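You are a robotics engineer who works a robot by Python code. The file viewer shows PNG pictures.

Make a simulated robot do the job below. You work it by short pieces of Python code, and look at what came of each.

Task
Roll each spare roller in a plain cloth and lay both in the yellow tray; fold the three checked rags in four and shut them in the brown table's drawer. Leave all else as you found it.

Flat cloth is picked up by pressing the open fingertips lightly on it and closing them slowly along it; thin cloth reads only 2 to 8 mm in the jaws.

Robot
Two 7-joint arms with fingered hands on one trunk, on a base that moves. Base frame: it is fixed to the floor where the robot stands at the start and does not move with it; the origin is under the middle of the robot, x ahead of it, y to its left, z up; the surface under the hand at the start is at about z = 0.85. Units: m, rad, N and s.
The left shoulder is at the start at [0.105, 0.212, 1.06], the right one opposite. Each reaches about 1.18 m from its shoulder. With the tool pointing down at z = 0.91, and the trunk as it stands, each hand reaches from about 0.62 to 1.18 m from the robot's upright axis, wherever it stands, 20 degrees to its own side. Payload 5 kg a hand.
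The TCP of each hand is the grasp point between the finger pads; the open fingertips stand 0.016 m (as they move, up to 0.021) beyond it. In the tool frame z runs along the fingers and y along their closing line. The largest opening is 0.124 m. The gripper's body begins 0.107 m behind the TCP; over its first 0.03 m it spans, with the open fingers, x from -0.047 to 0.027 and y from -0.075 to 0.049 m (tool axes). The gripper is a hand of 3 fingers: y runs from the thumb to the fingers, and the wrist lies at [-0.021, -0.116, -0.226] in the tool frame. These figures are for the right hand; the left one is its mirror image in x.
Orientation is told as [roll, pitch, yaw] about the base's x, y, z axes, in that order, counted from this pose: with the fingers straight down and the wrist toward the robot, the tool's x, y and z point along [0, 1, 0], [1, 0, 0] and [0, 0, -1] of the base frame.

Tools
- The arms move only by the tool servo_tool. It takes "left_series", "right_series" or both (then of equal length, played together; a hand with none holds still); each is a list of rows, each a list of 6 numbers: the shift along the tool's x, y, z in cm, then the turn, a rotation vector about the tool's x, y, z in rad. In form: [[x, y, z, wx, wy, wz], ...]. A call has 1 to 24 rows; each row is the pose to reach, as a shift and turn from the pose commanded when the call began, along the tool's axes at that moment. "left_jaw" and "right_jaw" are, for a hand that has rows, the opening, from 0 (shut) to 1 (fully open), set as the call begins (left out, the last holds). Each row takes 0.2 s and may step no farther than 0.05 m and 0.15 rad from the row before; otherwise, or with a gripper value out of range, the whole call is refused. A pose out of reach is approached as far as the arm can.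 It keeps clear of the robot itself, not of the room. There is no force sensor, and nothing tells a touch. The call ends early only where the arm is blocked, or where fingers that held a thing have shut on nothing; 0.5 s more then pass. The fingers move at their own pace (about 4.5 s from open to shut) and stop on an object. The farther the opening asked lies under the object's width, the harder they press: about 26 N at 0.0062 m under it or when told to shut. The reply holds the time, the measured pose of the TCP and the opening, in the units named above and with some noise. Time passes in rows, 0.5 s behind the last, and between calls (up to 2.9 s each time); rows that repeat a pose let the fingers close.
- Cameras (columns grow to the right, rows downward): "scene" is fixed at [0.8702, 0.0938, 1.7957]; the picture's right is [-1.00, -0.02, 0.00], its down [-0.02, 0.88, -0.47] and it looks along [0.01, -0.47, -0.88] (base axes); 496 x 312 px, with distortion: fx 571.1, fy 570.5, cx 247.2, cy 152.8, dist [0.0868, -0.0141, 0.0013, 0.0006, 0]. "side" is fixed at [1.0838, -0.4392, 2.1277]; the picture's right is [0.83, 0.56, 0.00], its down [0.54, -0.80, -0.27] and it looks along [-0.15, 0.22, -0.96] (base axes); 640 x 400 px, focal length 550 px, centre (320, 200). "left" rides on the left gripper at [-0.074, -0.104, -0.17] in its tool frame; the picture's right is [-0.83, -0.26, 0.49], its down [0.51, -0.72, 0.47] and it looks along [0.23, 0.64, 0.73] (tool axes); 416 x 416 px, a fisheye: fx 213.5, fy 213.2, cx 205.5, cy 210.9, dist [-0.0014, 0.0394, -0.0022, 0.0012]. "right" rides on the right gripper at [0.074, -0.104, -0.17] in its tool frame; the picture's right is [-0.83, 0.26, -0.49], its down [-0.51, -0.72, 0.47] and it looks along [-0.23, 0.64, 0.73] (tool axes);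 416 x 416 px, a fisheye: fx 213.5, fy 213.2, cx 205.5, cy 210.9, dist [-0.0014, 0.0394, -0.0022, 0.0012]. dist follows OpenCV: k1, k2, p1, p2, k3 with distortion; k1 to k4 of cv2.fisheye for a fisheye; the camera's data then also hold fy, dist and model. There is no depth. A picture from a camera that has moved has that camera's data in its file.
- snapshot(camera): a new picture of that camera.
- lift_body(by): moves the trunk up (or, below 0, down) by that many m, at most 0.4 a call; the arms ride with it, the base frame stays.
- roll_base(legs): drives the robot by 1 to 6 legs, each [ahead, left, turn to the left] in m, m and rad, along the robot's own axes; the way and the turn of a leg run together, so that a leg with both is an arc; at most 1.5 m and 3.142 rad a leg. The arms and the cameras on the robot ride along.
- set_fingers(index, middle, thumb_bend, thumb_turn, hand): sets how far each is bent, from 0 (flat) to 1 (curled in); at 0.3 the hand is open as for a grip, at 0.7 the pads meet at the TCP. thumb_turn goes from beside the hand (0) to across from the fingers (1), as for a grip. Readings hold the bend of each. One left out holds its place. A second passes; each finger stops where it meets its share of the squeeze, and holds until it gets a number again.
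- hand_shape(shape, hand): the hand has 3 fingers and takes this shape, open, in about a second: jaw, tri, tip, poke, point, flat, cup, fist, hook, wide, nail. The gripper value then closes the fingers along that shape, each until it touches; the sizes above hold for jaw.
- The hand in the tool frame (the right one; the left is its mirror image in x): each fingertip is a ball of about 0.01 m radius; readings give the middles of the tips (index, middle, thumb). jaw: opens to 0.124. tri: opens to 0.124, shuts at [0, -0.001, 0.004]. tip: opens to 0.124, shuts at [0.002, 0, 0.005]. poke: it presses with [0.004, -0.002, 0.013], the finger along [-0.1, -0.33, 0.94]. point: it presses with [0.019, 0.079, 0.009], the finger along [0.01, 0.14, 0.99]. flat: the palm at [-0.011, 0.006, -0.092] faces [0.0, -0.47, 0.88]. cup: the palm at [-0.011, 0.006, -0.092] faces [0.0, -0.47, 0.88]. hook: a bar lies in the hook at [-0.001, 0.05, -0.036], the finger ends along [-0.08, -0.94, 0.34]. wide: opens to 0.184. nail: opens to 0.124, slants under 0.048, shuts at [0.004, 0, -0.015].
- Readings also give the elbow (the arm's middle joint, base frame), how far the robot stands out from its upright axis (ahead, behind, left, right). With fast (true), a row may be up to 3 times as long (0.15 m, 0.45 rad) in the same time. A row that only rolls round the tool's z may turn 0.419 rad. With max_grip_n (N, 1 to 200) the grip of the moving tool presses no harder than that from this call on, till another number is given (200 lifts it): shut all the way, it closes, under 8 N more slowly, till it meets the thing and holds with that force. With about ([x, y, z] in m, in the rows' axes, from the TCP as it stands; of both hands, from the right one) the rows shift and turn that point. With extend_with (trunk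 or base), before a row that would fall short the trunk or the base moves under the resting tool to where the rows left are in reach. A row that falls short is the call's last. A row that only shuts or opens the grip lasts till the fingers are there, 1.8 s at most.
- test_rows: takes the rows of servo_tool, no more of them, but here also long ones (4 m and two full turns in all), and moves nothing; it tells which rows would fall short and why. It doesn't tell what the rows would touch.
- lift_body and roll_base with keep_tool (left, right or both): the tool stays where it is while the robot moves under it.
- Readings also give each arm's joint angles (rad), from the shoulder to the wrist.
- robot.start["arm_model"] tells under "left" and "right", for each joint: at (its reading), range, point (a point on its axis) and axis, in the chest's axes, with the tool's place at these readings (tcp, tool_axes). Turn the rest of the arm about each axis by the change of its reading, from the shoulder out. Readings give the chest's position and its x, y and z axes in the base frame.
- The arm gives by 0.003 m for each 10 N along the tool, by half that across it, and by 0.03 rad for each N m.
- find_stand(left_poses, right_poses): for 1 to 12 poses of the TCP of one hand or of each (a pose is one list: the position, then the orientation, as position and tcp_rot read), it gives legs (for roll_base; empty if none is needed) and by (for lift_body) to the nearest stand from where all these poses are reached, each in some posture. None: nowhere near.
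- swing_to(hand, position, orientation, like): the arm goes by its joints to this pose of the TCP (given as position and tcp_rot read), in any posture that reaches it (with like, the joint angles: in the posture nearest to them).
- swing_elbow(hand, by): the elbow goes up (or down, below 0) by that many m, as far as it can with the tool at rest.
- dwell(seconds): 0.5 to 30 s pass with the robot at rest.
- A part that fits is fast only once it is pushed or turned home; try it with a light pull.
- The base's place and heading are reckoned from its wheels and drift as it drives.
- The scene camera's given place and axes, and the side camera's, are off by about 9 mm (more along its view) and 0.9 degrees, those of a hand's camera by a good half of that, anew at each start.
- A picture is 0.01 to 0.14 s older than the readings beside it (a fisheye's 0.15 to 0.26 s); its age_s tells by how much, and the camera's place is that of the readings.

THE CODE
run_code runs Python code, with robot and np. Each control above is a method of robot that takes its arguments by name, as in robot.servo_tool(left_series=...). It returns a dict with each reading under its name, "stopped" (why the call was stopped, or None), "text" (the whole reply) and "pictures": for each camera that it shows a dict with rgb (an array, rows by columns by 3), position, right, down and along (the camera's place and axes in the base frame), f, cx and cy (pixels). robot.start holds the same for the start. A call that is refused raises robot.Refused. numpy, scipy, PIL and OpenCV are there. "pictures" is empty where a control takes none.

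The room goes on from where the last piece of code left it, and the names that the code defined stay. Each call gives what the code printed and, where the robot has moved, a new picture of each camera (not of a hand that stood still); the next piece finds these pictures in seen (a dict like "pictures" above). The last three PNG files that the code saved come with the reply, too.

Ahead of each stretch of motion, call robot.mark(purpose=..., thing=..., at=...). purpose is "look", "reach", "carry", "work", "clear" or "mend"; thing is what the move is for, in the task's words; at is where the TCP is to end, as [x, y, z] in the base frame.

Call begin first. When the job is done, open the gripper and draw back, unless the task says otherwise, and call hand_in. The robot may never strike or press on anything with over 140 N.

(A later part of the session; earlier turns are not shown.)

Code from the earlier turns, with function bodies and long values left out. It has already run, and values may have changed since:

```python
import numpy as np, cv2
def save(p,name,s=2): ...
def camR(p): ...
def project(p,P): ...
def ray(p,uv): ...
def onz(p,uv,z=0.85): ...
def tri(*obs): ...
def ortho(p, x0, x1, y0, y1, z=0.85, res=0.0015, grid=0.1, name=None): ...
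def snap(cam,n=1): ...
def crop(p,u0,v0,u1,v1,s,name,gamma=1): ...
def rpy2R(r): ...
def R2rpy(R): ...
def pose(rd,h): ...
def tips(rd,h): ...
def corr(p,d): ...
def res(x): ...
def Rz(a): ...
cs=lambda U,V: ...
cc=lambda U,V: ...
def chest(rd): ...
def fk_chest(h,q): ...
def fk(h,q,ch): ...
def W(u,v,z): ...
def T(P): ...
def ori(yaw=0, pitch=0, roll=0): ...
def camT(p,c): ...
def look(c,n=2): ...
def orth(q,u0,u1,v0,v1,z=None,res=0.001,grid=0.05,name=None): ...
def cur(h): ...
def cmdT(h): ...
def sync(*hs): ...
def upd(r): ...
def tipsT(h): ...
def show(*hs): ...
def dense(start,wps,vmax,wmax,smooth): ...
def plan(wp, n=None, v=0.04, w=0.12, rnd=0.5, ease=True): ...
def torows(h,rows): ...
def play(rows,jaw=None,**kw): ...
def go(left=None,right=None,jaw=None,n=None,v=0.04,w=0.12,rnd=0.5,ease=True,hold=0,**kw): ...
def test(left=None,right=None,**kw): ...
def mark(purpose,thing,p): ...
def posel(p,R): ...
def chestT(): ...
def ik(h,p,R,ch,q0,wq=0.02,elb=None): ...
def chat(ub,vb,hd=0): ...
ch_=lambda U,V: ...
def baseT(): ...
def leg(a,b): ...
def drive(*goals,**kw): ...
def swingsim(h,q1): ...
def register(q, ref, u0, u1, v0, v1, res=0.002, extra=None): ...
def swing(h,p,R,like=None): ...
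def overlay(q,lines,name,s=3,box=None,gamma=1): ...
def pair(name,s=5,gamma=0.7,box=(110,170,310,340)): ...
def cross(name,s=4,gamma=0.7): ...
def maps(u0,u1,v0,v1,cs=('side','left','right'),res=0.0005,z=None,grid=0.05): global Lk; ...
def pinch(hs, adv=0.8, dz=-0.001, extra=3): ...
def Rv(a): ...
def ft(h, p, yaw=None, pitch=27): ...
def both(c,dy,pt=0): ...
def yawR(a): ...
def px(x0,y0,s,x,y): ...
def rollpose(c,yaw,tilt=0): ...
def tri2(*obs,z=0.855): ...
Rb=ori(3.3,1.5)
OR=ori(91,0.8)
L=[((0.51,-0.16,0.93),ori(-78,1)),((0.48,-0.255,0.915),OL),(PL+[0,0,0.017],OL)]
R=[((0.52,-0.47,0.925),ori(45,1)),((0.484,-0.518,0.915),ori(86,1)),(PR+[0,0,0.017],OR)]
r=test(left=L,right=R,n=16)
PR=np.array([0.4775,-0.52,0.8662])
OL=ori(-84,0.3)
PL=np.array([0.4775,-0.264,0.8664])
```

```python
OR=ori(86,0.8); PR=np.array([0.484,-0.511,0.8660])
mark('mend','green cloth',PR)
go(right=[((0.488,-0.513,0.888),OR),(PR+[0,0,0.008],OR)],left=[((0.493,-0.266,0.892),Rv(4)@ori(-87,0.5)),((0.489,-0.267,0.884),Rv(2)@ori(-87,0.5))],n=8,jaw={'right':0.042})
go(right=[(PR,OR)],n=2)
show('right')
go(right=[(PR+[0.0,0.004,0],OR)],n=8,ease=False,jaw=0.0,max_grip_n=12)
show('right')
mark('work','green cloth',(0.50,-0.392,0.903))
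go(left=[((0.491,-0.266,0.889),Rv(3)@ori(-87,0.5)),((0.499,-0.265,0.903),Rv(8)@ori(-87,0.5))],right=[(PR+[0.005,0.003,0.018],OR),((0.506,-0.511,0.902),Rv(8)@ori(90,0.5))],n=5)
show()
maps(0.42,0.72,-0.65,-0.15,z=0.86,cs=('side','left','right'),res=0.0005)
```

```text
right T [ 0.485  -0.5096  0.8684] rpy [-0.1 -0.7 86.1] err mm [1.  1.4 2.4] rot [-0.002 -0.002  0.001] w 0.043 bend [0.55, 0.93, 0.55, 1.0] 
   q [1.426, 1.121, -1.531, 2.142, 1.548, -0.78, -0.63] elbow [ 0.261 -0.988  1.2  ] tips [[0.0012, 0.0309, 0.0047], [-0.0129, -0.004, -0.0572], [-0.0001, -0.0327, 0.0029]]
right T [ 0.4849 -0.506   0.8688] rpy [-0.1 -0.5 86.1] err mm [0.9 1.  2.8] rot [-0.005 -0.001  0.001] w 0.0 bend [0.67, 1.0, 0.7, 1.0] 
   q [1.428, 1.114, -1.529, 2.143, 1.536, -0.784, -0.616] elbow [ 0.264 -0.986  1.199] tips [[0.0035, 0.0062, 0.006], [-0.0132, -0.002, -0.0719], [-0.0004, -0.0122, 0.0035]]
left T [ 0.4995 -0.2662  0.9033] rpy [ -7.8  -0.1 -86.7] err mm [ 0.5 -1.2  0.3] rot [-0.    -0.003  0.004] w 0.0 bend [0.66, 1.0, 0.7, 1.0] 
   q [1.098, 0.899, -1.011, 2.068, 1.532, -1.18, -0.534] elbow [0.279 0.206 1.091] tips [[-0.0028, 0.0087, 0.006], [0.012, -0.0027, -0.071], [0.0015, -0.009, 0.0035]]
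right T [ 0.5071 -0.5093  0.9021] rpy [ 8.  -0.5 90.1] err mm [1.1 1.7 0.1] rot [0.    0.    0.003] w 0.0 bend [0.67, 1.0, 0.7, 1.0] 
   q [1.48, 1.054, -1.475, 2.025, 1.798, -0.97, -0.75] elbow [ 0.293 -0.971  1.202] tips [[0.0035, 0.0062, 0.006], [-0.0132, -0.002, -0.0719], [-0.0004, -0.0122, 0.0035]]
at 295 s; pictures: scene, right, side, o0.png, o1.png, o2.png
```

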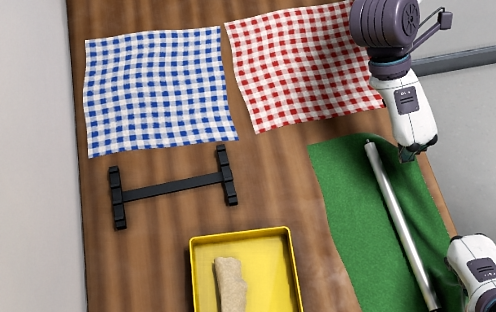

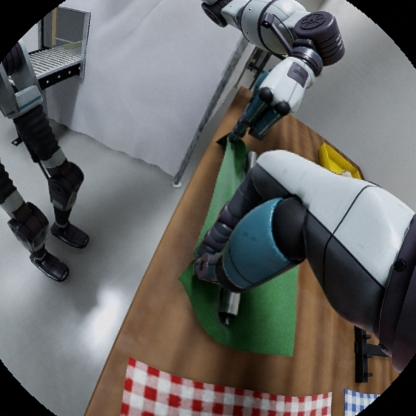

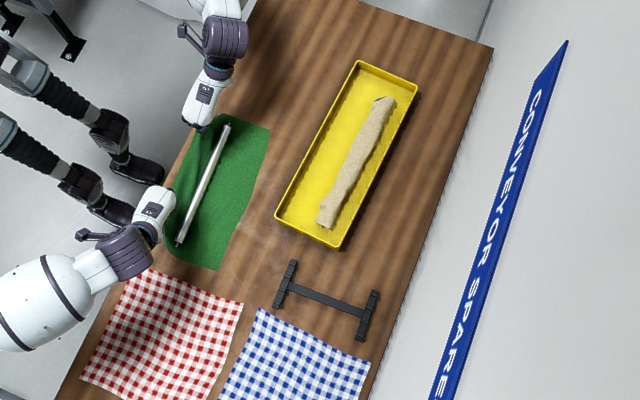

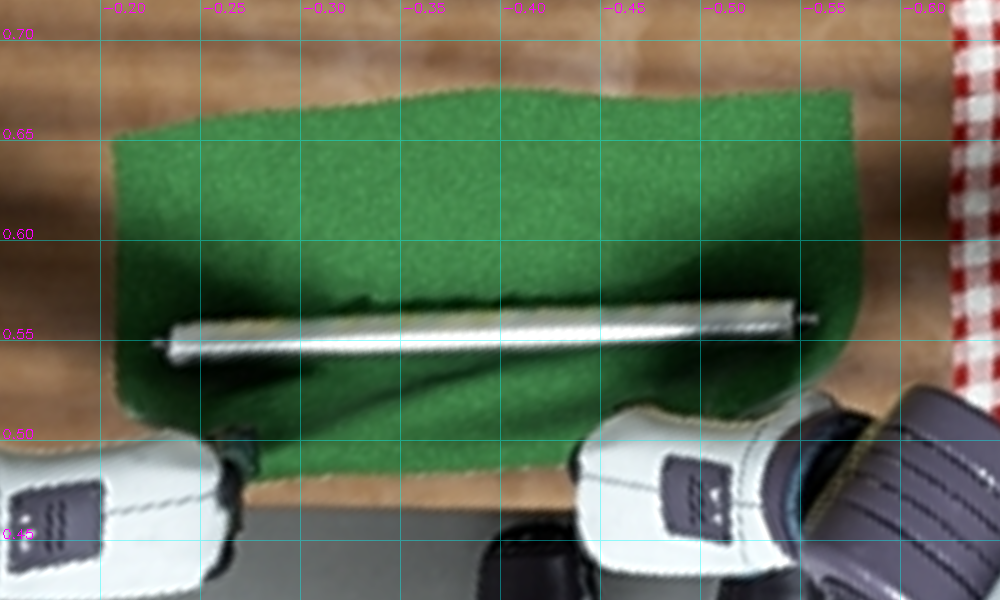

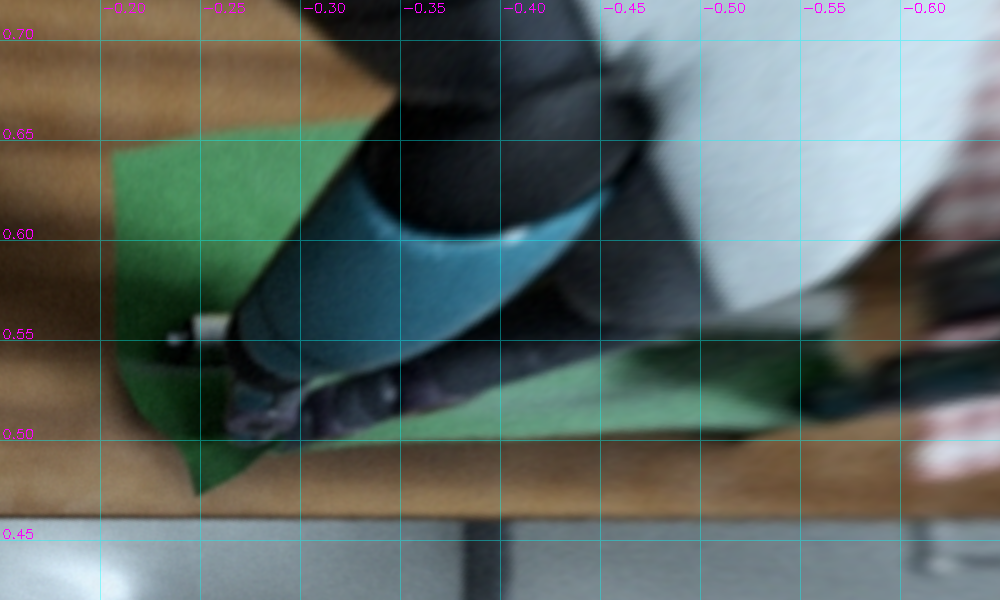

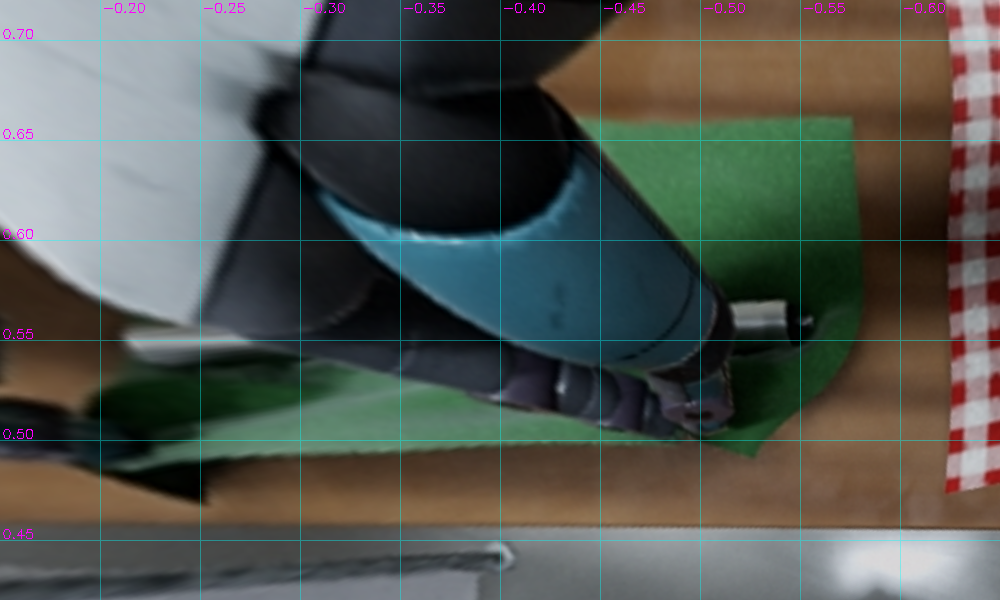

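```python
def arc(u0,v,yaw): return [((u0-0.03,v,0.912),Rv(16)@ori(yaw)),((u0,v,0.914),Rv(26)@ori(yaw)),((u0+0.028,v,0.899),Rv(35)@ori(yaw)),((u0+0.044,v,0.880),Rv(38)@ori(yaw))]
L=arc(0.551,-0.263,-87); R=arc(0.555,-0.514,92)
r=test(left=L,right=R,n=9)
if 'fall short' not in r['text']:
    mark('work','green cloth',(0.597,-0.39,0.88))
    go(left=L,right=R,n=9,rnd=0.3)
show()
maps(0.42,0.72,-0.65,-0.15,z=0.86,cs=('side','left','right'),res=0.0005)
```

```text
9 rows: every row is in reach
left fingertips at the last pose, as now bent (base frame): [[0.634, -0.143, 0.877], [0.689, -0.118, 0.929], [0.634, -0.124, 0.876]]
right fingertips at the last pose, as now bent (base frame): [[0.686, -0.371, 0.878], [0.747, -0.366, 0.928], [0.694, -0.388, 0.876]]
left T [ 0.5947 -0.265   0.881 ] rpy [-38.2   1.4 -87.5] err mm [-0.3 -2.   1. ] rot [-0.008  0.004  0.003] w 0.0 bend [0.66, 1.0, 0.7, 1.0] 
   q [1.243, 0.607, -1.058, 1.407, 1.902, -1.564, -0.641] elbow [0.378 0.098 1.07 ] tips [[-0.0028, 0.0087, 0.006], [0.012, -0.0027, -0.071], [0.0015, -0.009, 0.0035]]
right T [ 0.5991 -0.5121  0.8808] rpy [38.2 -1.4 91.5] err mm [0.1 1.9 0.8] rot [ 0.003  0.004 -0.002] w 0.0 bend [0.67, 1.0, 0.7, 1.0] 
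   q [1.499, 0.717, -1.485, 1.351, 2.224, -1.454, -0.899] elbow [ 0.401 -0.86   1.16 ] tips [[0.0035, 0.0062, 0.006], [-0.0132, -0.002, -0.0719], [-0.0004, -0.0122, 0.0035]]
at 298 s; pictures: scene, right, left, side, o0.png, o1.png, o2.png
```

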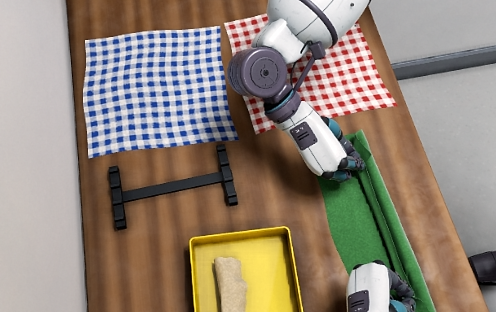

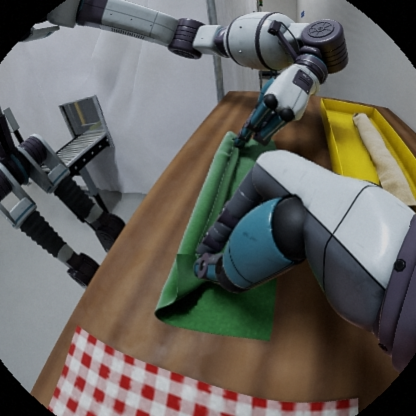

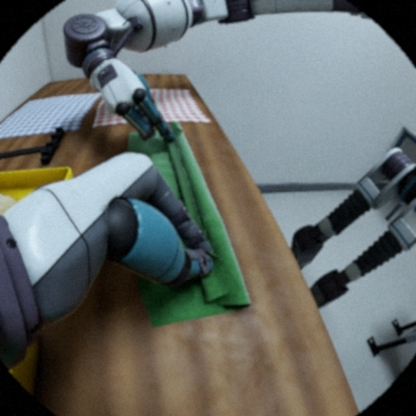

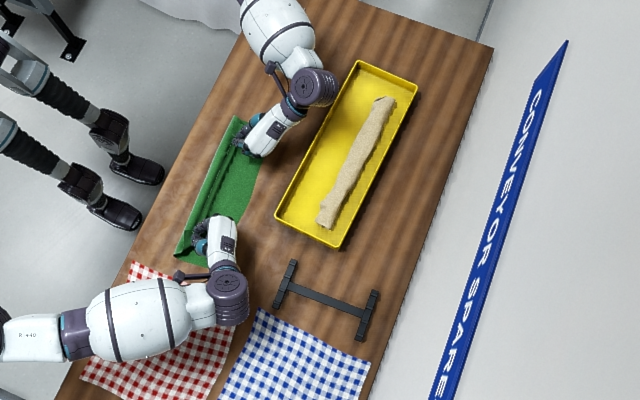

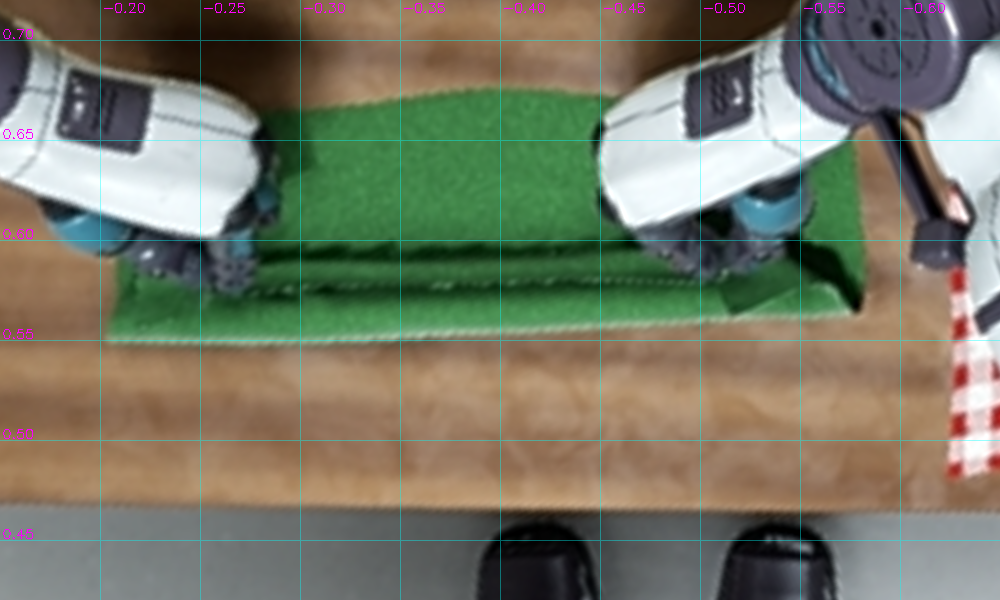

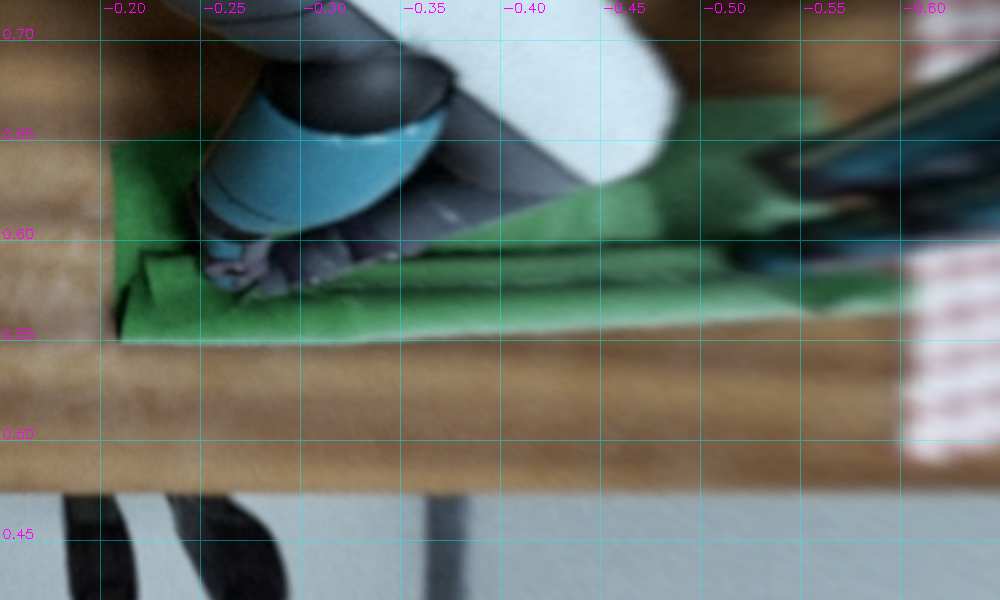

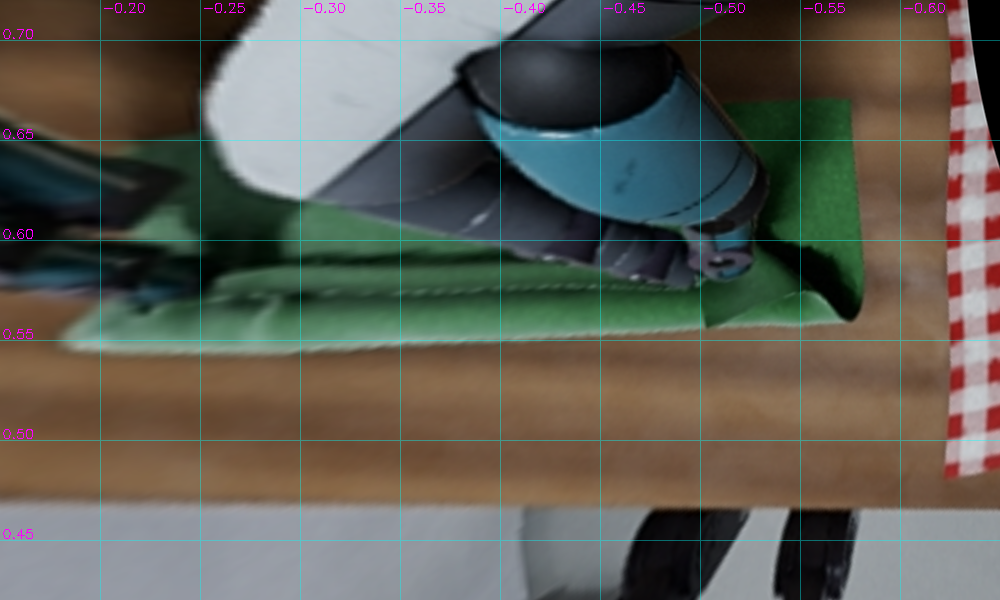

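```python
RL=Rv(42)@ori(-87); RR=Rv(42)@ori(92)
mark('work','green cloth',(0.614,-0.39,0.874))
go(left=[((0.613,-0.263,0.8745),RL)],right=[((0.617,-0.514,0.8735),RR)],n=3)
show()
maps(0.42,0.72,-0.65,-0.15,z=0.86,cs=('side','left','right'),res=0.0005)
```

```text
left T [ 0.6125 -0.2653  0.8754] rpy [-42.1   1.9 -87.4] err mm [-0.5 -2.3  0.9] rot [-0.002  0.003  0.006] w 0.0 bend [0.66, 1.0, 0.7, 1.0] 
   q [1.265, 0.552, -1.065, 1.283, 1.925, -1.625, -0.654] elbow [0.394 0.076 1.069] tips [[-0.0028, 0.0087, 0.006], [0.012, -0.0027, -0.071], [0.0015, -0.009, 0.0035]]
right T [ 0.6172 -0.5113  0.8745] rpy [41.8 -1.5 91.6] err mm [0.2 2.7 1. ] rot [ 0.003 -0.003  0.001] w 0.0 bend [0.67, 1.0, 0.7, 1.0] 
   q [1.496, 0.653, -1.482, 1.222, 2.25, -1.532, -0.918] elbow [ 0.417 -0.834  1.151] tips [[0.0035, 0.0062, 0.006], [-0.0132, -0.002, -0.0719], [-0.0004, -0.0122, 0.0035]]
at 299 s; pictures: scene, right, left, side, o0.png, o1.png, o2.png
```

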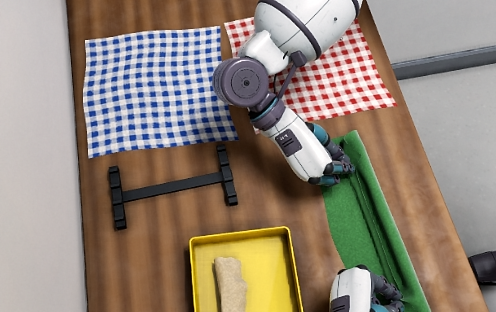

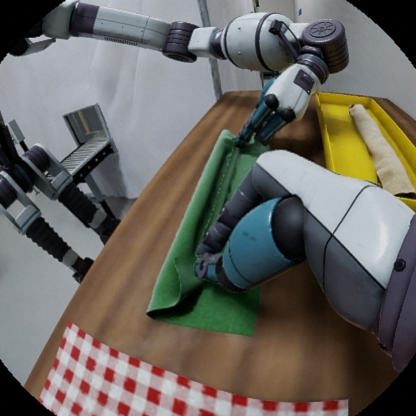

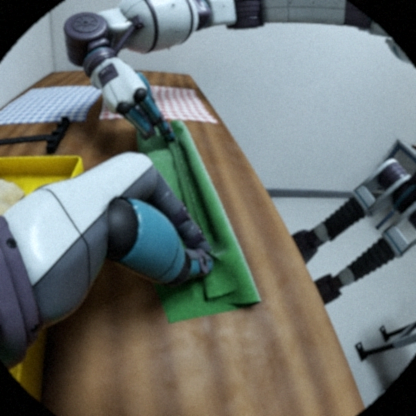

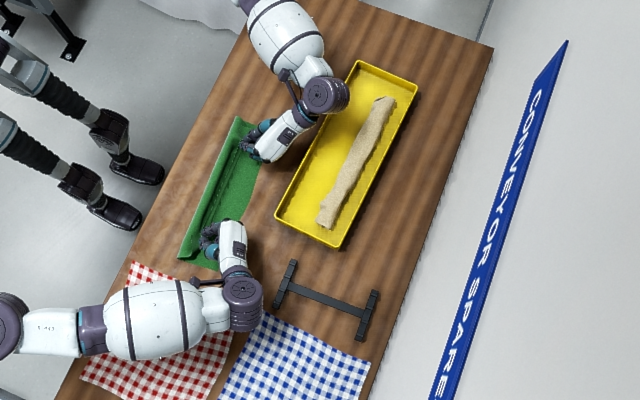

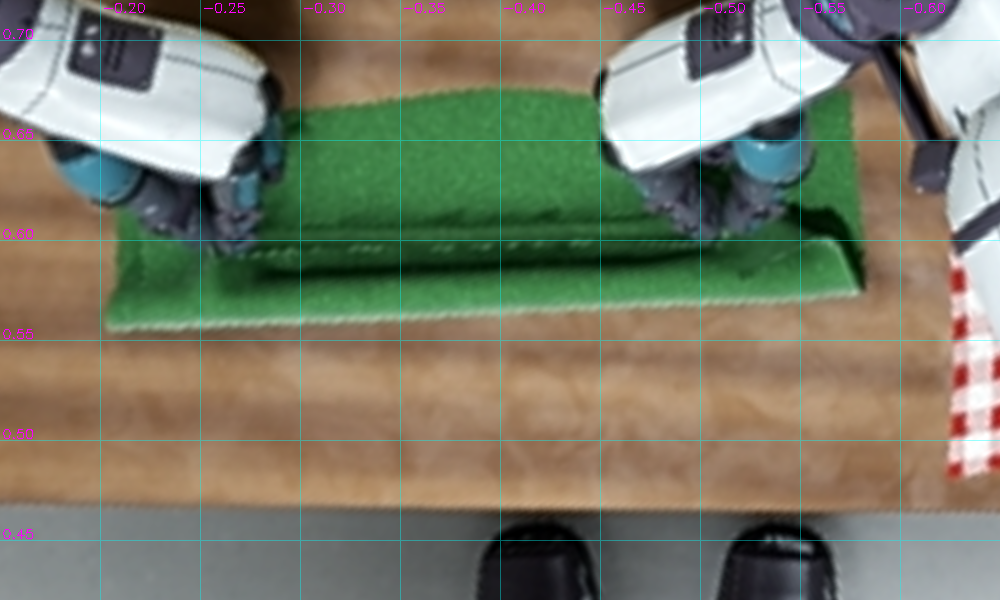

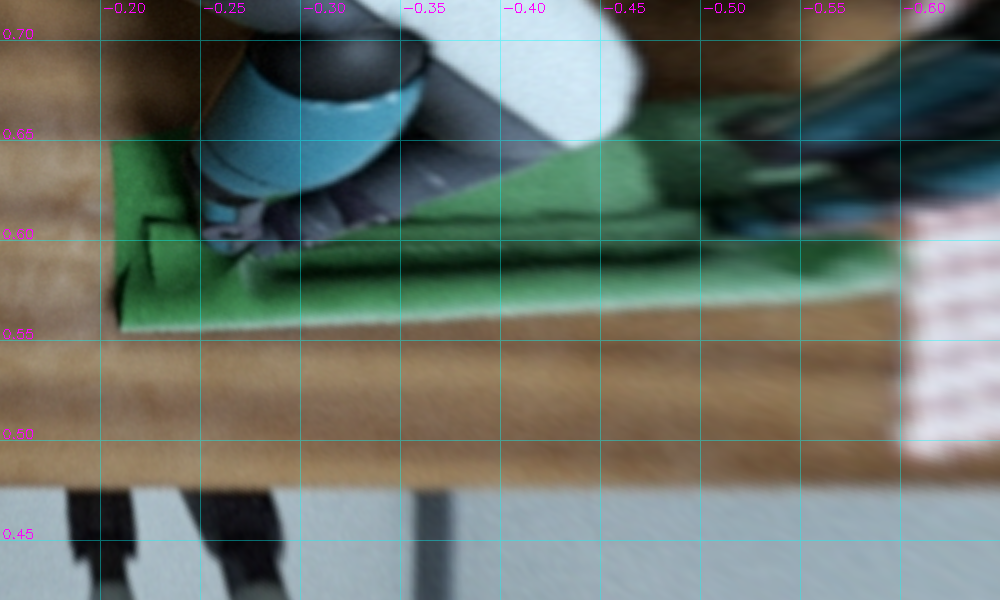

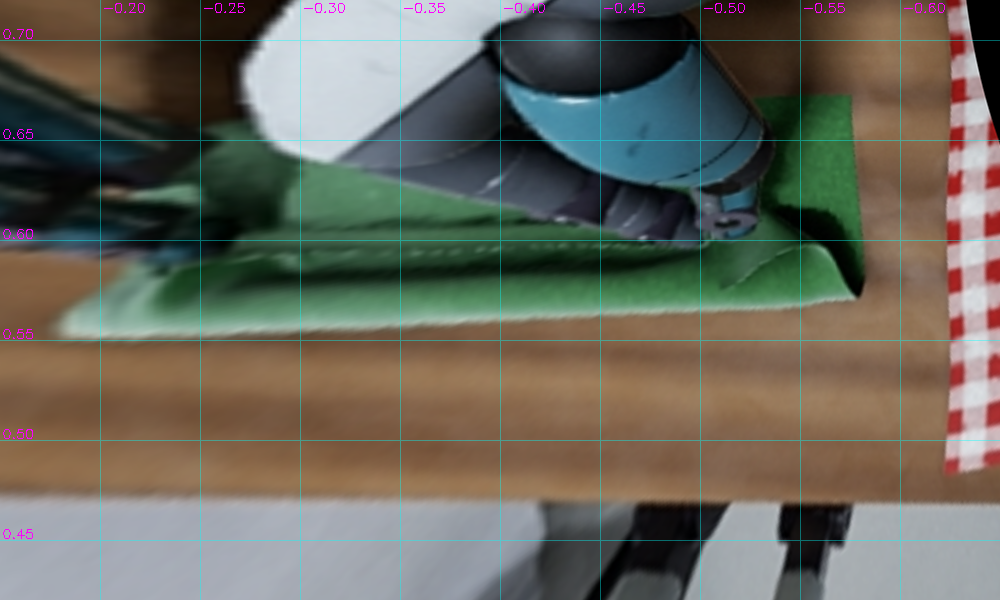

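```python
mark('clear','green cloth',(0.63,-0.39,0.92))
go(left=[((0.616,-0.263,0.876),RL)],right=[((0.620,-0.514,0.875),RR)],n=3,jaw=0.022,max_grip_n=200)
mark('reach','roller in green cloth',(0.51,-0.39,0.90))
go(left=[((0.635,-0.263,0.92),Rv(28)@ori(-83)),((0.575,-0.28,0.94),ori(-48,12)),((0.515,-0.30,0.91),ori(-9,22))],right=[((0.638,-0.514,0.92),Rv(28)@ori(87)),((0.58,-0.505,0.94),ori(52,12)),((0.515,-0.485,0.91),ori(11,22))],w=0.14)
upd(robot.hand_shape(shape='flat',hand='left')); upd(robot.hand_shape(shape='flat',hand='right'))
show()
maps(0.42,0.80,-0.65,-0.15,z=0.865,cs=('side','scene'))
```

```text
left T [ 0.5151 -0.3003  0.91  ] rpy [ -0.1 -21.9  -8.7] err mm [ 0.1 -0.3  0. ] rot [-0.002  0.002  0.005] w 0.0 bend [0.0, 0.0, 0.71, 0.0] 
   q [0.597, 0.709, -0.902, 2.449, -0.195, -1.361, 0.997] elbow [0.163 0.141 0.948] tips [[-0.0156, 0.1188, -0.0299], [0.0151, 0.1311, -0.0239], [-0.0509, 0.069, -0.058]]
right T [ 0.5159 -0.4836  0.9092] rpy [  0.2 -22.2  10.9] err mm [ 0.9  1.4 -0.8] rot [ 0.004 -0.002 -0.   ] w 0.119 bend [0.05, 0.05, 0.33, 0.19] 
   q [0.918, 1.035, -1.243, 2.471, -0.141, -1.227, 1.332] elbow [ 0.207 -0.966  1.089] tips [[0.0148, 0.1124, -0.0244], [-0.0152, 0.124, -0.016], [0.056, 0.0675, -0.0565]]
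at 307 s; pictures: scene, right, left, side, o0.png, o1.png
```

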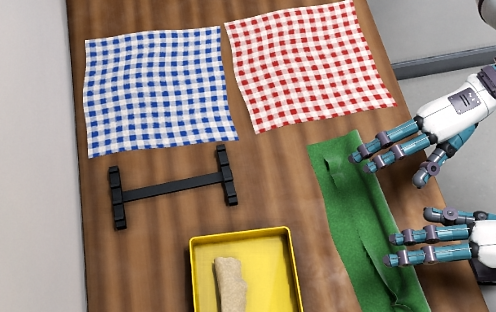

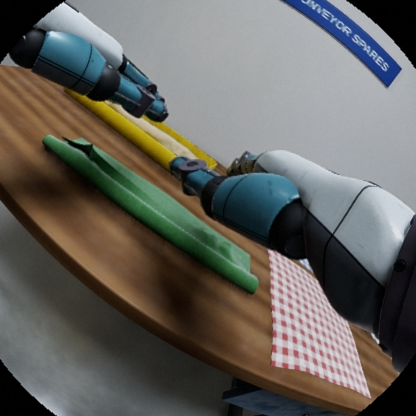

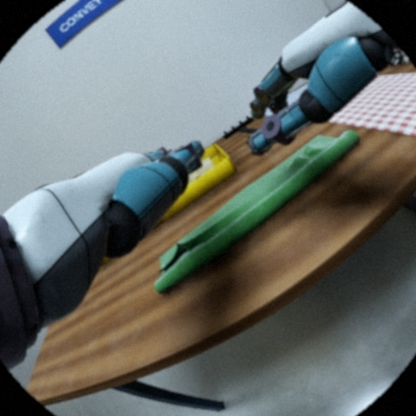

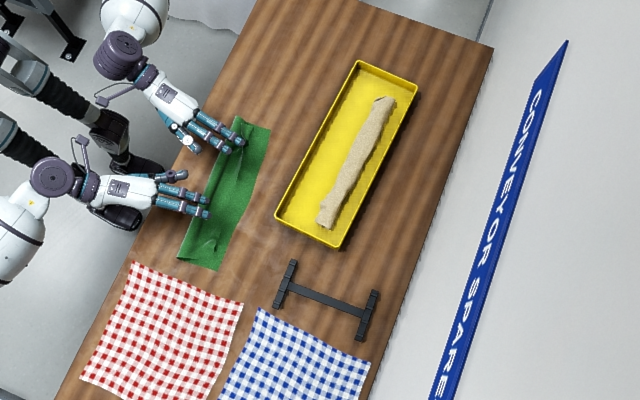

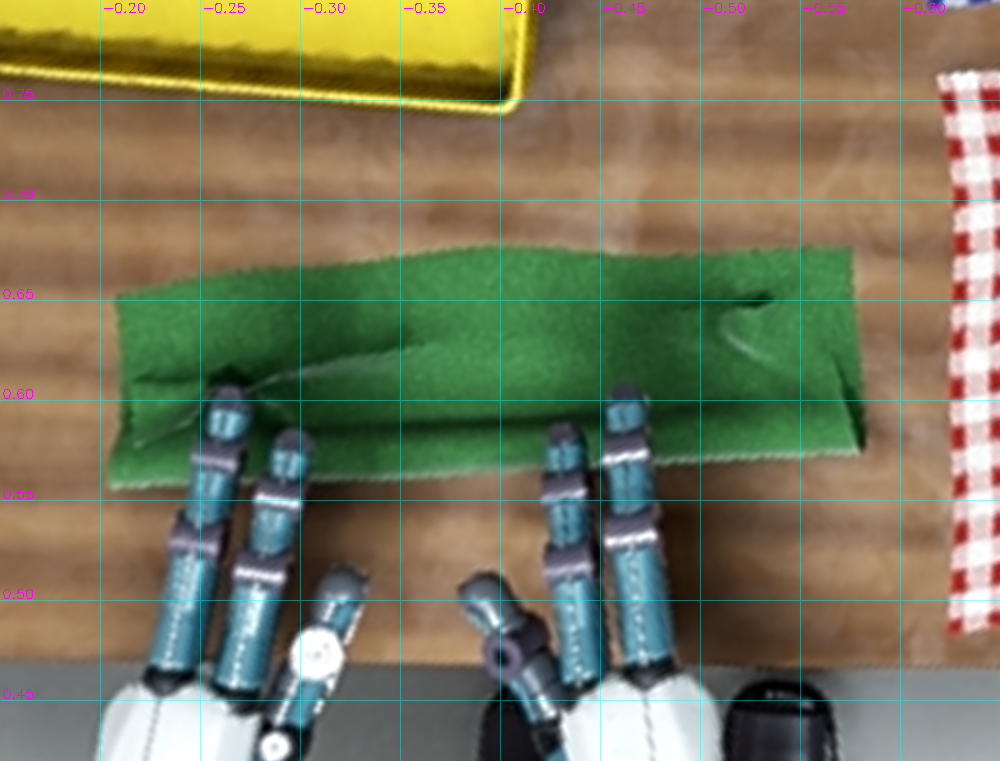

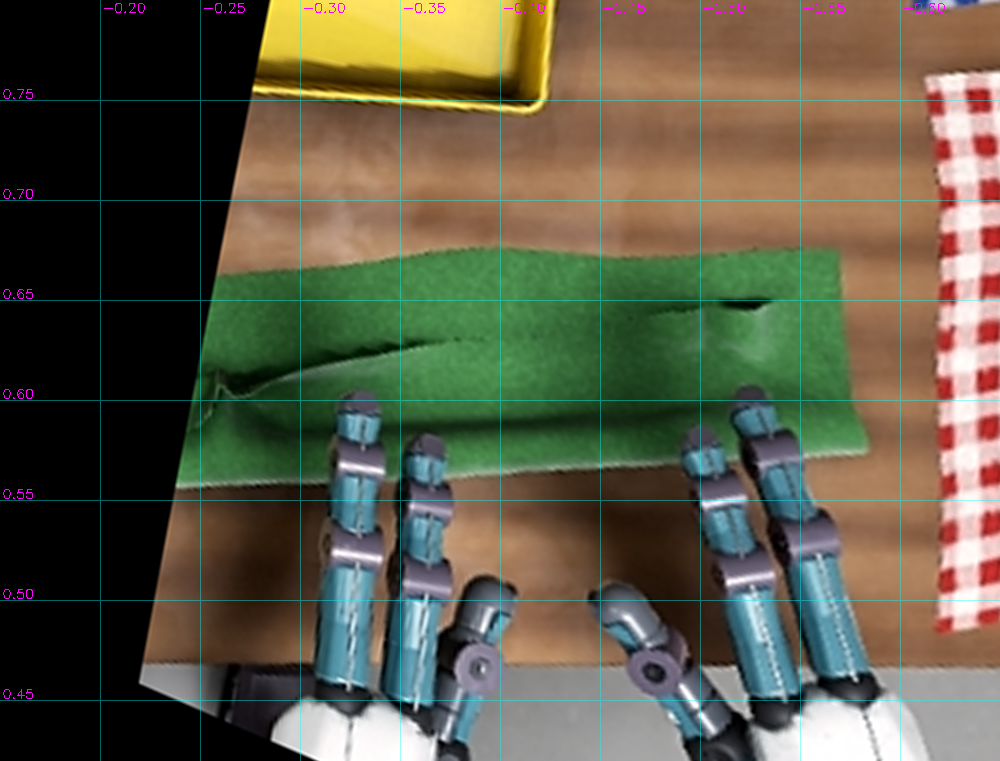

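```python
def F2(uL,uR,zL,zR): return ft('left',(uL,-0.305+0.04*(uL-0.62),zL),-8),ft('right',(uR,-0.478+0.04*(uR-0.62),zR),12)
w=[F2(0.62,0.622,0.90,0.90),F2(0.62,0.622,0.8795,0.878)]; w2=[F2(0.558,0.560,0.8795,0.878)]
r=test(left=[a[0] for a in w+w2],right=[a[1] for a in w+w2],v=0.025)
if 'fall short' not in r['text']:
    mark('reach','roller in green cloth',w[-1][1][0])
    go(left=[a[0] for a in w],right=[a[1] for a in w],v=0.028); show()
    mark('work','roller in green cloth',w2[-1][1][0])
    go(left=[a[0] for a in w2],right=[a[1] for a in w2],v=0.014)
show()
maps(0.42,0.80,-0.65,-0.15,z=0.865,cs=('side','scene'))
```

```text
9 rows: every row is in reach
left fingertips at the last pose, as now bent (base frame): [[0.6, -0.216, 0.88], [0.612, -0.184, 0.88], [0.546, -0.255, 0.882]]
right fingertips at the last pose, as now bent (base frame): [[0.623, -0.329, 0.87], [0.647, -0.351, 0.867], [0.555, -0.315, 0.878]]
left T [ 0.514  -0.3058  0.7994] rpy [ -0.2 -27.1  -7.6] err mm [ 0.3 -0.4  0.8] rot [-0.003 -0.001  0.006] w 0.0 bend [0.0, 0.0, 0.71, 0.0] 
   q [0.443, 0.693, -0.969, 2.244, -0.527, -1.107, 1.18] elbow [0.104 0.134 0.93 ] tips [[-0.0156, 0.1188, -0.0299], [0.0151, 0.1311, -0.0239], [-0.0509, 0.069, -0.058]]
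right T [ 0.5163 -0.4833  0.7959] rpy [  0.  -26.8  12.1] err mm [ 0.3  1.6 -1.2] rot [-0.001  0.003  0.002] w 0.0 bend [0.0, 0.0, 0.71, 0.0] 
   q [0.757, 0.986, -1.312, 2.26, -0.503, -1.042, 1.501] elbow [ 0.174 -0.953  1.048] tips [[0.0156, 0.1203, -0.0305], [-0.0157, 0.1312, -0.0242], [0.0512, 0.0689, -0.0577]]
left T [ 0.4518 -0.3091  0.8004] rpy [ -0.3 -27.5  -7.6] err mm [ 0.1 -1.2  1.8] rot [-0.006 -0.008  0.005] w 0.0 bend [0.0, 0.0, 0.71, 0.0] 
   q [0.328, 0.712, -0.993, 2.325, -0.656, -1.134, 1.206] elbow [0.06 0.14 0.93] tips [[-0.0164, 0.1207, -0.0316], [0.0151, 0.1311, -0.0239], [-0.0509, 0.069, -0.058]]
right T [ 0.4544 -0.4866  0.7981] rpy [  0.2 -27.4  12. ] err mm [0.4 0.8 1. ] rot [ 0.004 -0.006  0.001] w 0.0 bend [0.0, 0.0, 0.71, 0.0] 
   q [0.663, 1.031, -1.346, 2.346, -0.637, -1.1, 1.546] elbow [ 0.143 -0.965  1.053] tips [[0.0159, 0.1212, -0.032], [-0.0157, 0.1312, -0.0242], [0.0512, 0.0689, -0.0577]]
at 311 s; pictures: scene, right, left, side, o0.png, o1.png
```

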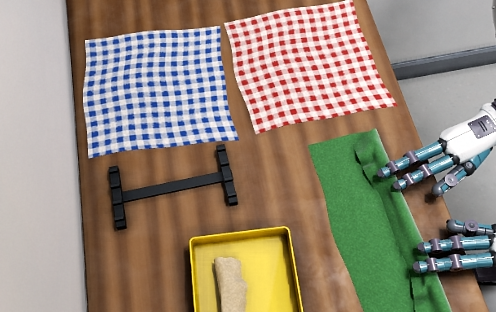

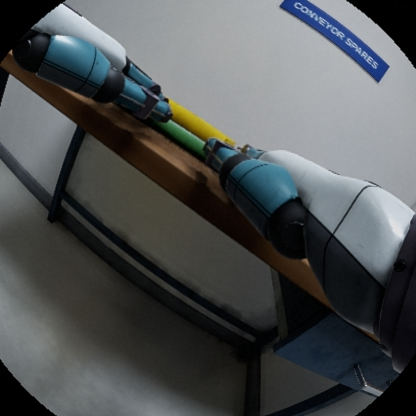

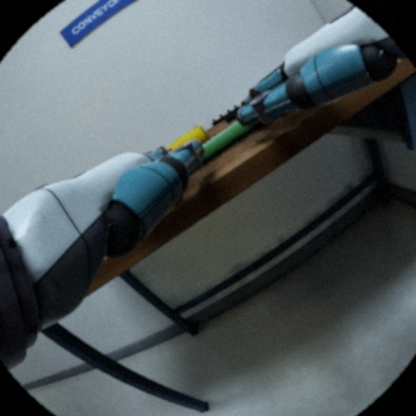

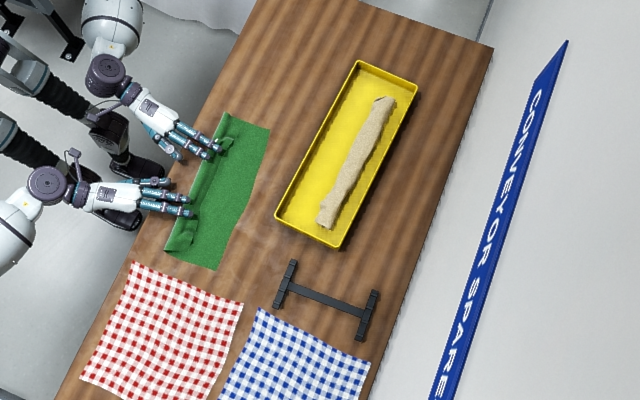

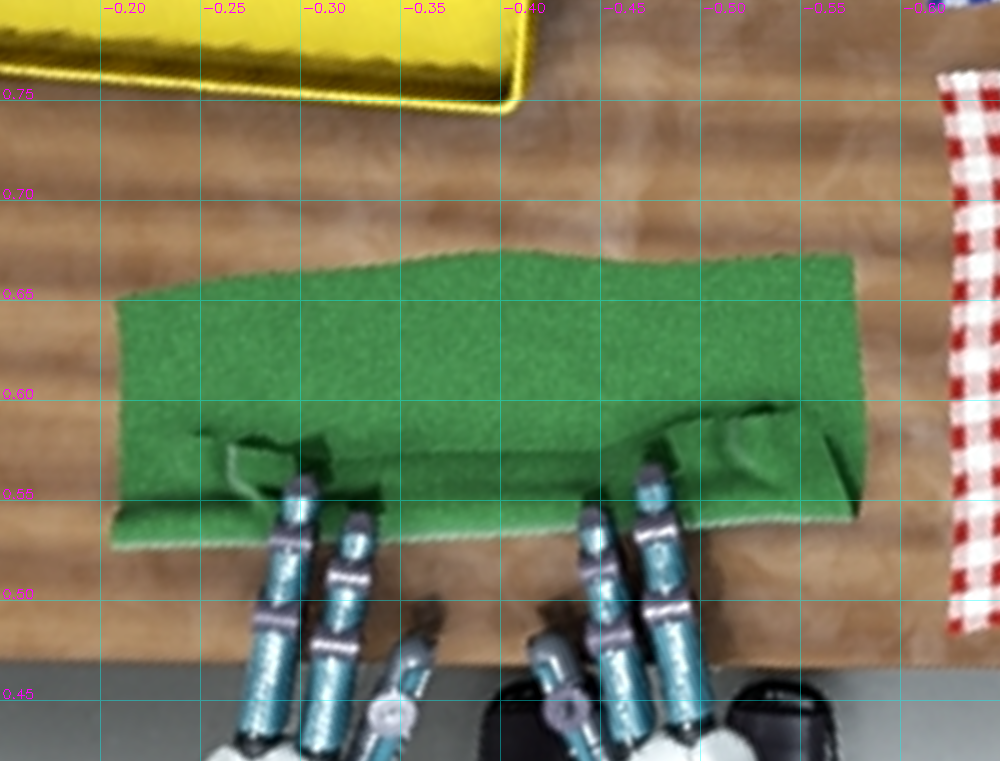

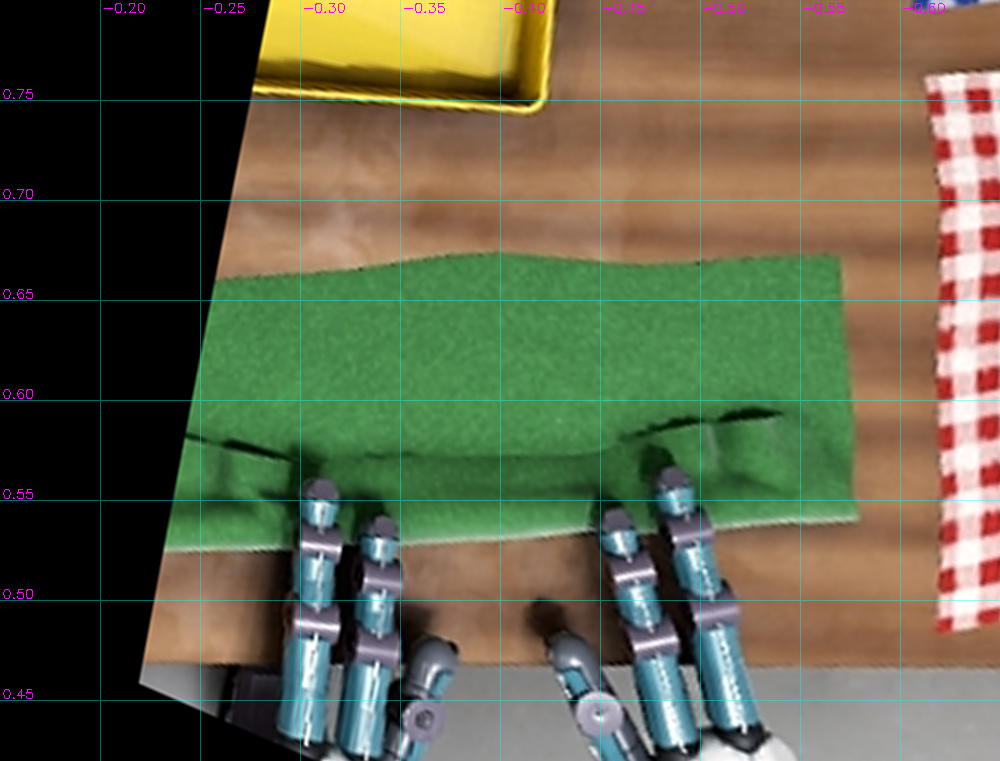

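```python
w=[F2(0.60,0.602,0.8785,0.877),F2(0.732,0.734,0.877,0.8755)]
mark('work','roller in green cloth',w[-1][1][0])
go(left=[a[0] for a in w],right=[a[1] for a in w],v=0.016)
show(); print(tipsT('left'),tipsT('right'))
maps(0.42,0.80,-0.65,-0.15,z=0.865,cs=('side','scene'))
```

```text
left T [ 0.6251 -0.3028  0.8017] rpy [ -1.1 -27.7  -7.4] err mm [-0.7 -1.8  5.6] rot [-0.018 -0.009  0.002] w 0.0 bend [0.0, 0.0, 0.32, 0.02] 
   q [0.609, 0.639, -0.92, 2.059, -0.36, -0.998, 1.138] elbow [0.172 0.113 0.931] tips [[-0.0159, 0.119, -0.0298], [0.0151, 0.1311, -0.0239], [-0.0514, 0.0701, -0.0593]]
right T [ 0.628  -0.4779  0.8   ] rpy [  1.  -27.6  11.8] err mm [0.  2.5 5.4] rot [ 0.018 -0.007  0.005] w 0.119 bend [0.01, 0.0, 0.32, 0.01] 
   q [0.904, 0.901, -1.271, 2.068, -0.342, -0.915, 1.456] elbow [ 0.229 -0.926  1.044] tips [[0.0171, 0.1179, -0.0303], [-0.0157, 0.1312, -0.0242], [0.0508, 0.0699, -0.0585]]
[[ 0.7137 -0.3297  0.8836]
 [ 0.7313 -0.3008  0.8835]
 [ 0.6524 -0.357   0.8876]] [[ 0.713  -0.4432  0.8818]
 [ 0.7342 -0.4722  0.882 ]
 [ 0.6515 -0.4222  0.885 ]]
at 315 s; pictures: scene, right, left, side, o0.png, o1.png
```

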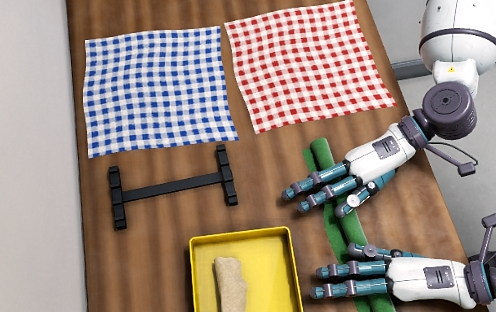

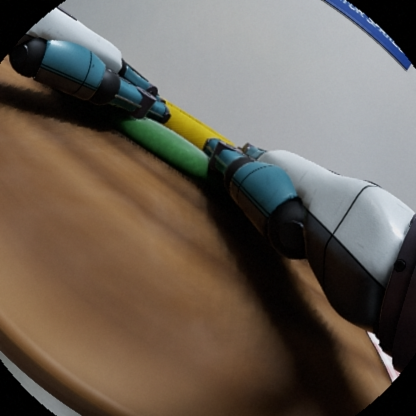

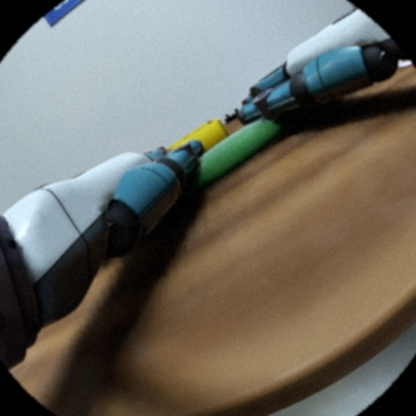

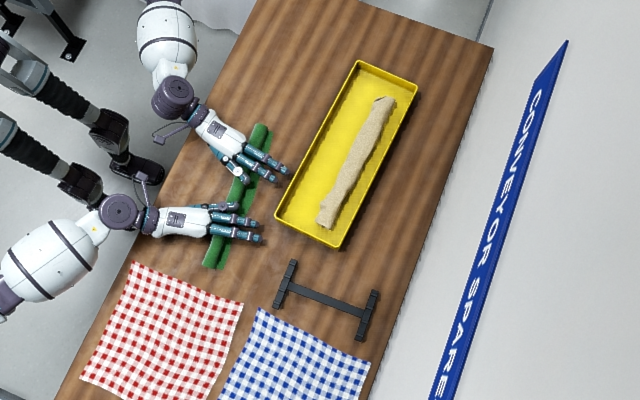

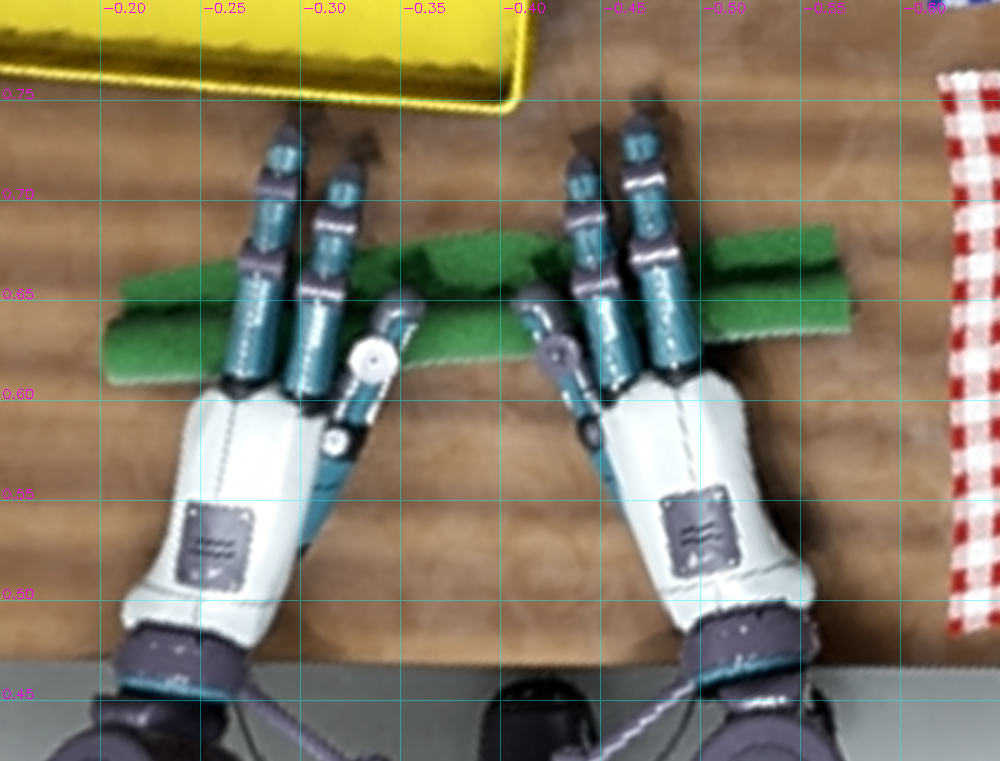

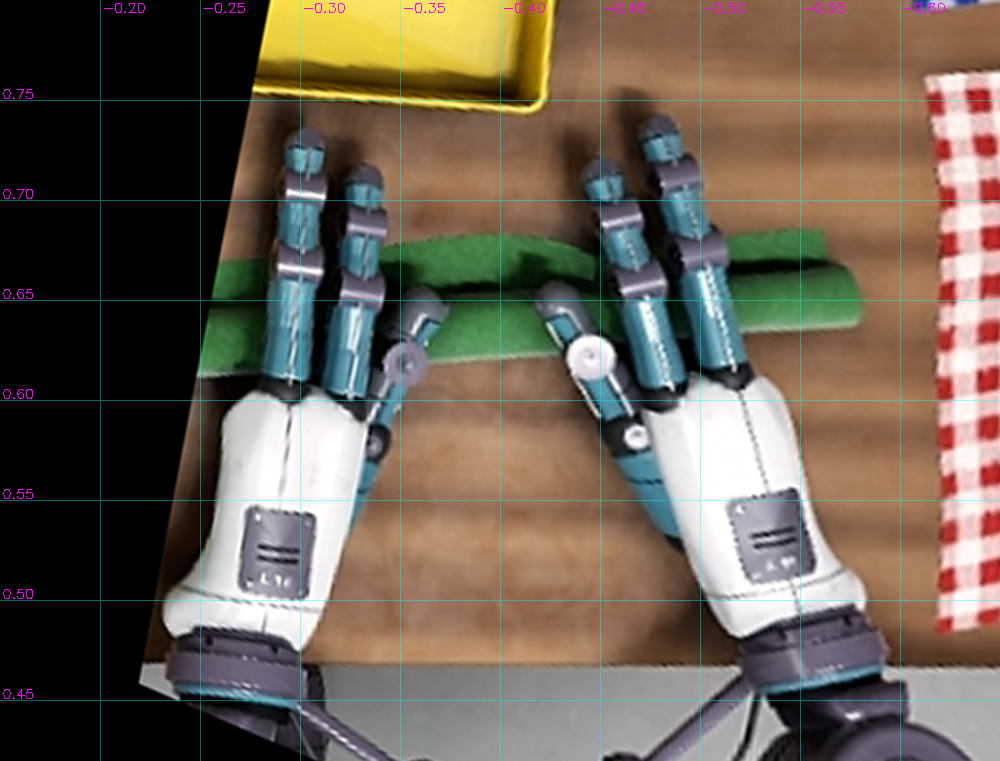

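```python
w=[F2(0.728,0.730,0.902,0.901),F2(0.650,0.657,0.902,0.901),F2(0.648,0.655,0.881,0.8795)]
mark('work','roller in green cloth',F2(0.733,0.74,0.879,0.8775)[1][0])
go(left=[a[0] for a in w],right=[a[1] for a in w],v=0.03,rnd=0.25)
w=[F2(0.733,0.740,0.879,0.8775)]
go(left=[a[0] for a in w],right=[a[1] for a in w],v=0.016)
show()
mark('reach','rolled-up roller',(0.675,-0.39,0.925))
w=F2(0.728,0.735,0.915,0.914)
go(left=[w[0],((0.668,-0.285,0.925),ori(2,1.5))],right=[w[1],((0.68,-0.497,0.925),ori(4,1.5))],rnd=0.4)
upd(robot.hand_shape(shape='jaw',hand='left')); upd(robot.hand_shape(shape='jaw',hand='right'))
maps(0.55,0.95,-0.65,-0.1,z=0.865,cs=('side','left','right'))
```

```text
left T [ 0.6271 -0.302   0.7986] rpy [ -0.2 -27.   -7.7] err mm [ 0.3 -1.1  0.5] rot [-0.003  0.001  0.003] w 0.0 bend [0.0, 0.0, 0.71, 0.0] 
   q [0.625, 0.641, -0.934, 2.058, -0.351, -1.018, 1.131] elbow [0.177 0.114 0.933] tips [[-0.0156, 0.1191, -0.0292], [0.0156, 0.1315, -0.0237], [-0.051, 0.0689, -0.0581]]
right T [ 0.6343 -0.4791  0.7959] rpy [ -0.1 -27.   12.2] err mm [ 0.3  1.  -0.7] rot [-0.002 -0.     0.003] w 0.119 bend [0.02, 0.0, 0.32, 0.0] 
   q [0.92, 0.894, -1.279, 2.056, -0.325, -0.92, 1.436] elbow [ 0.234 -0.924  1.044] tips [[0.016, 0.117, -0.0277], [-0.015, 0.1305, -0.0243], [0.05, 0.069, -0.0575]]
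at 323 s; pictures: scene, right, left, side, o0.png, o1.png, o2.png
```

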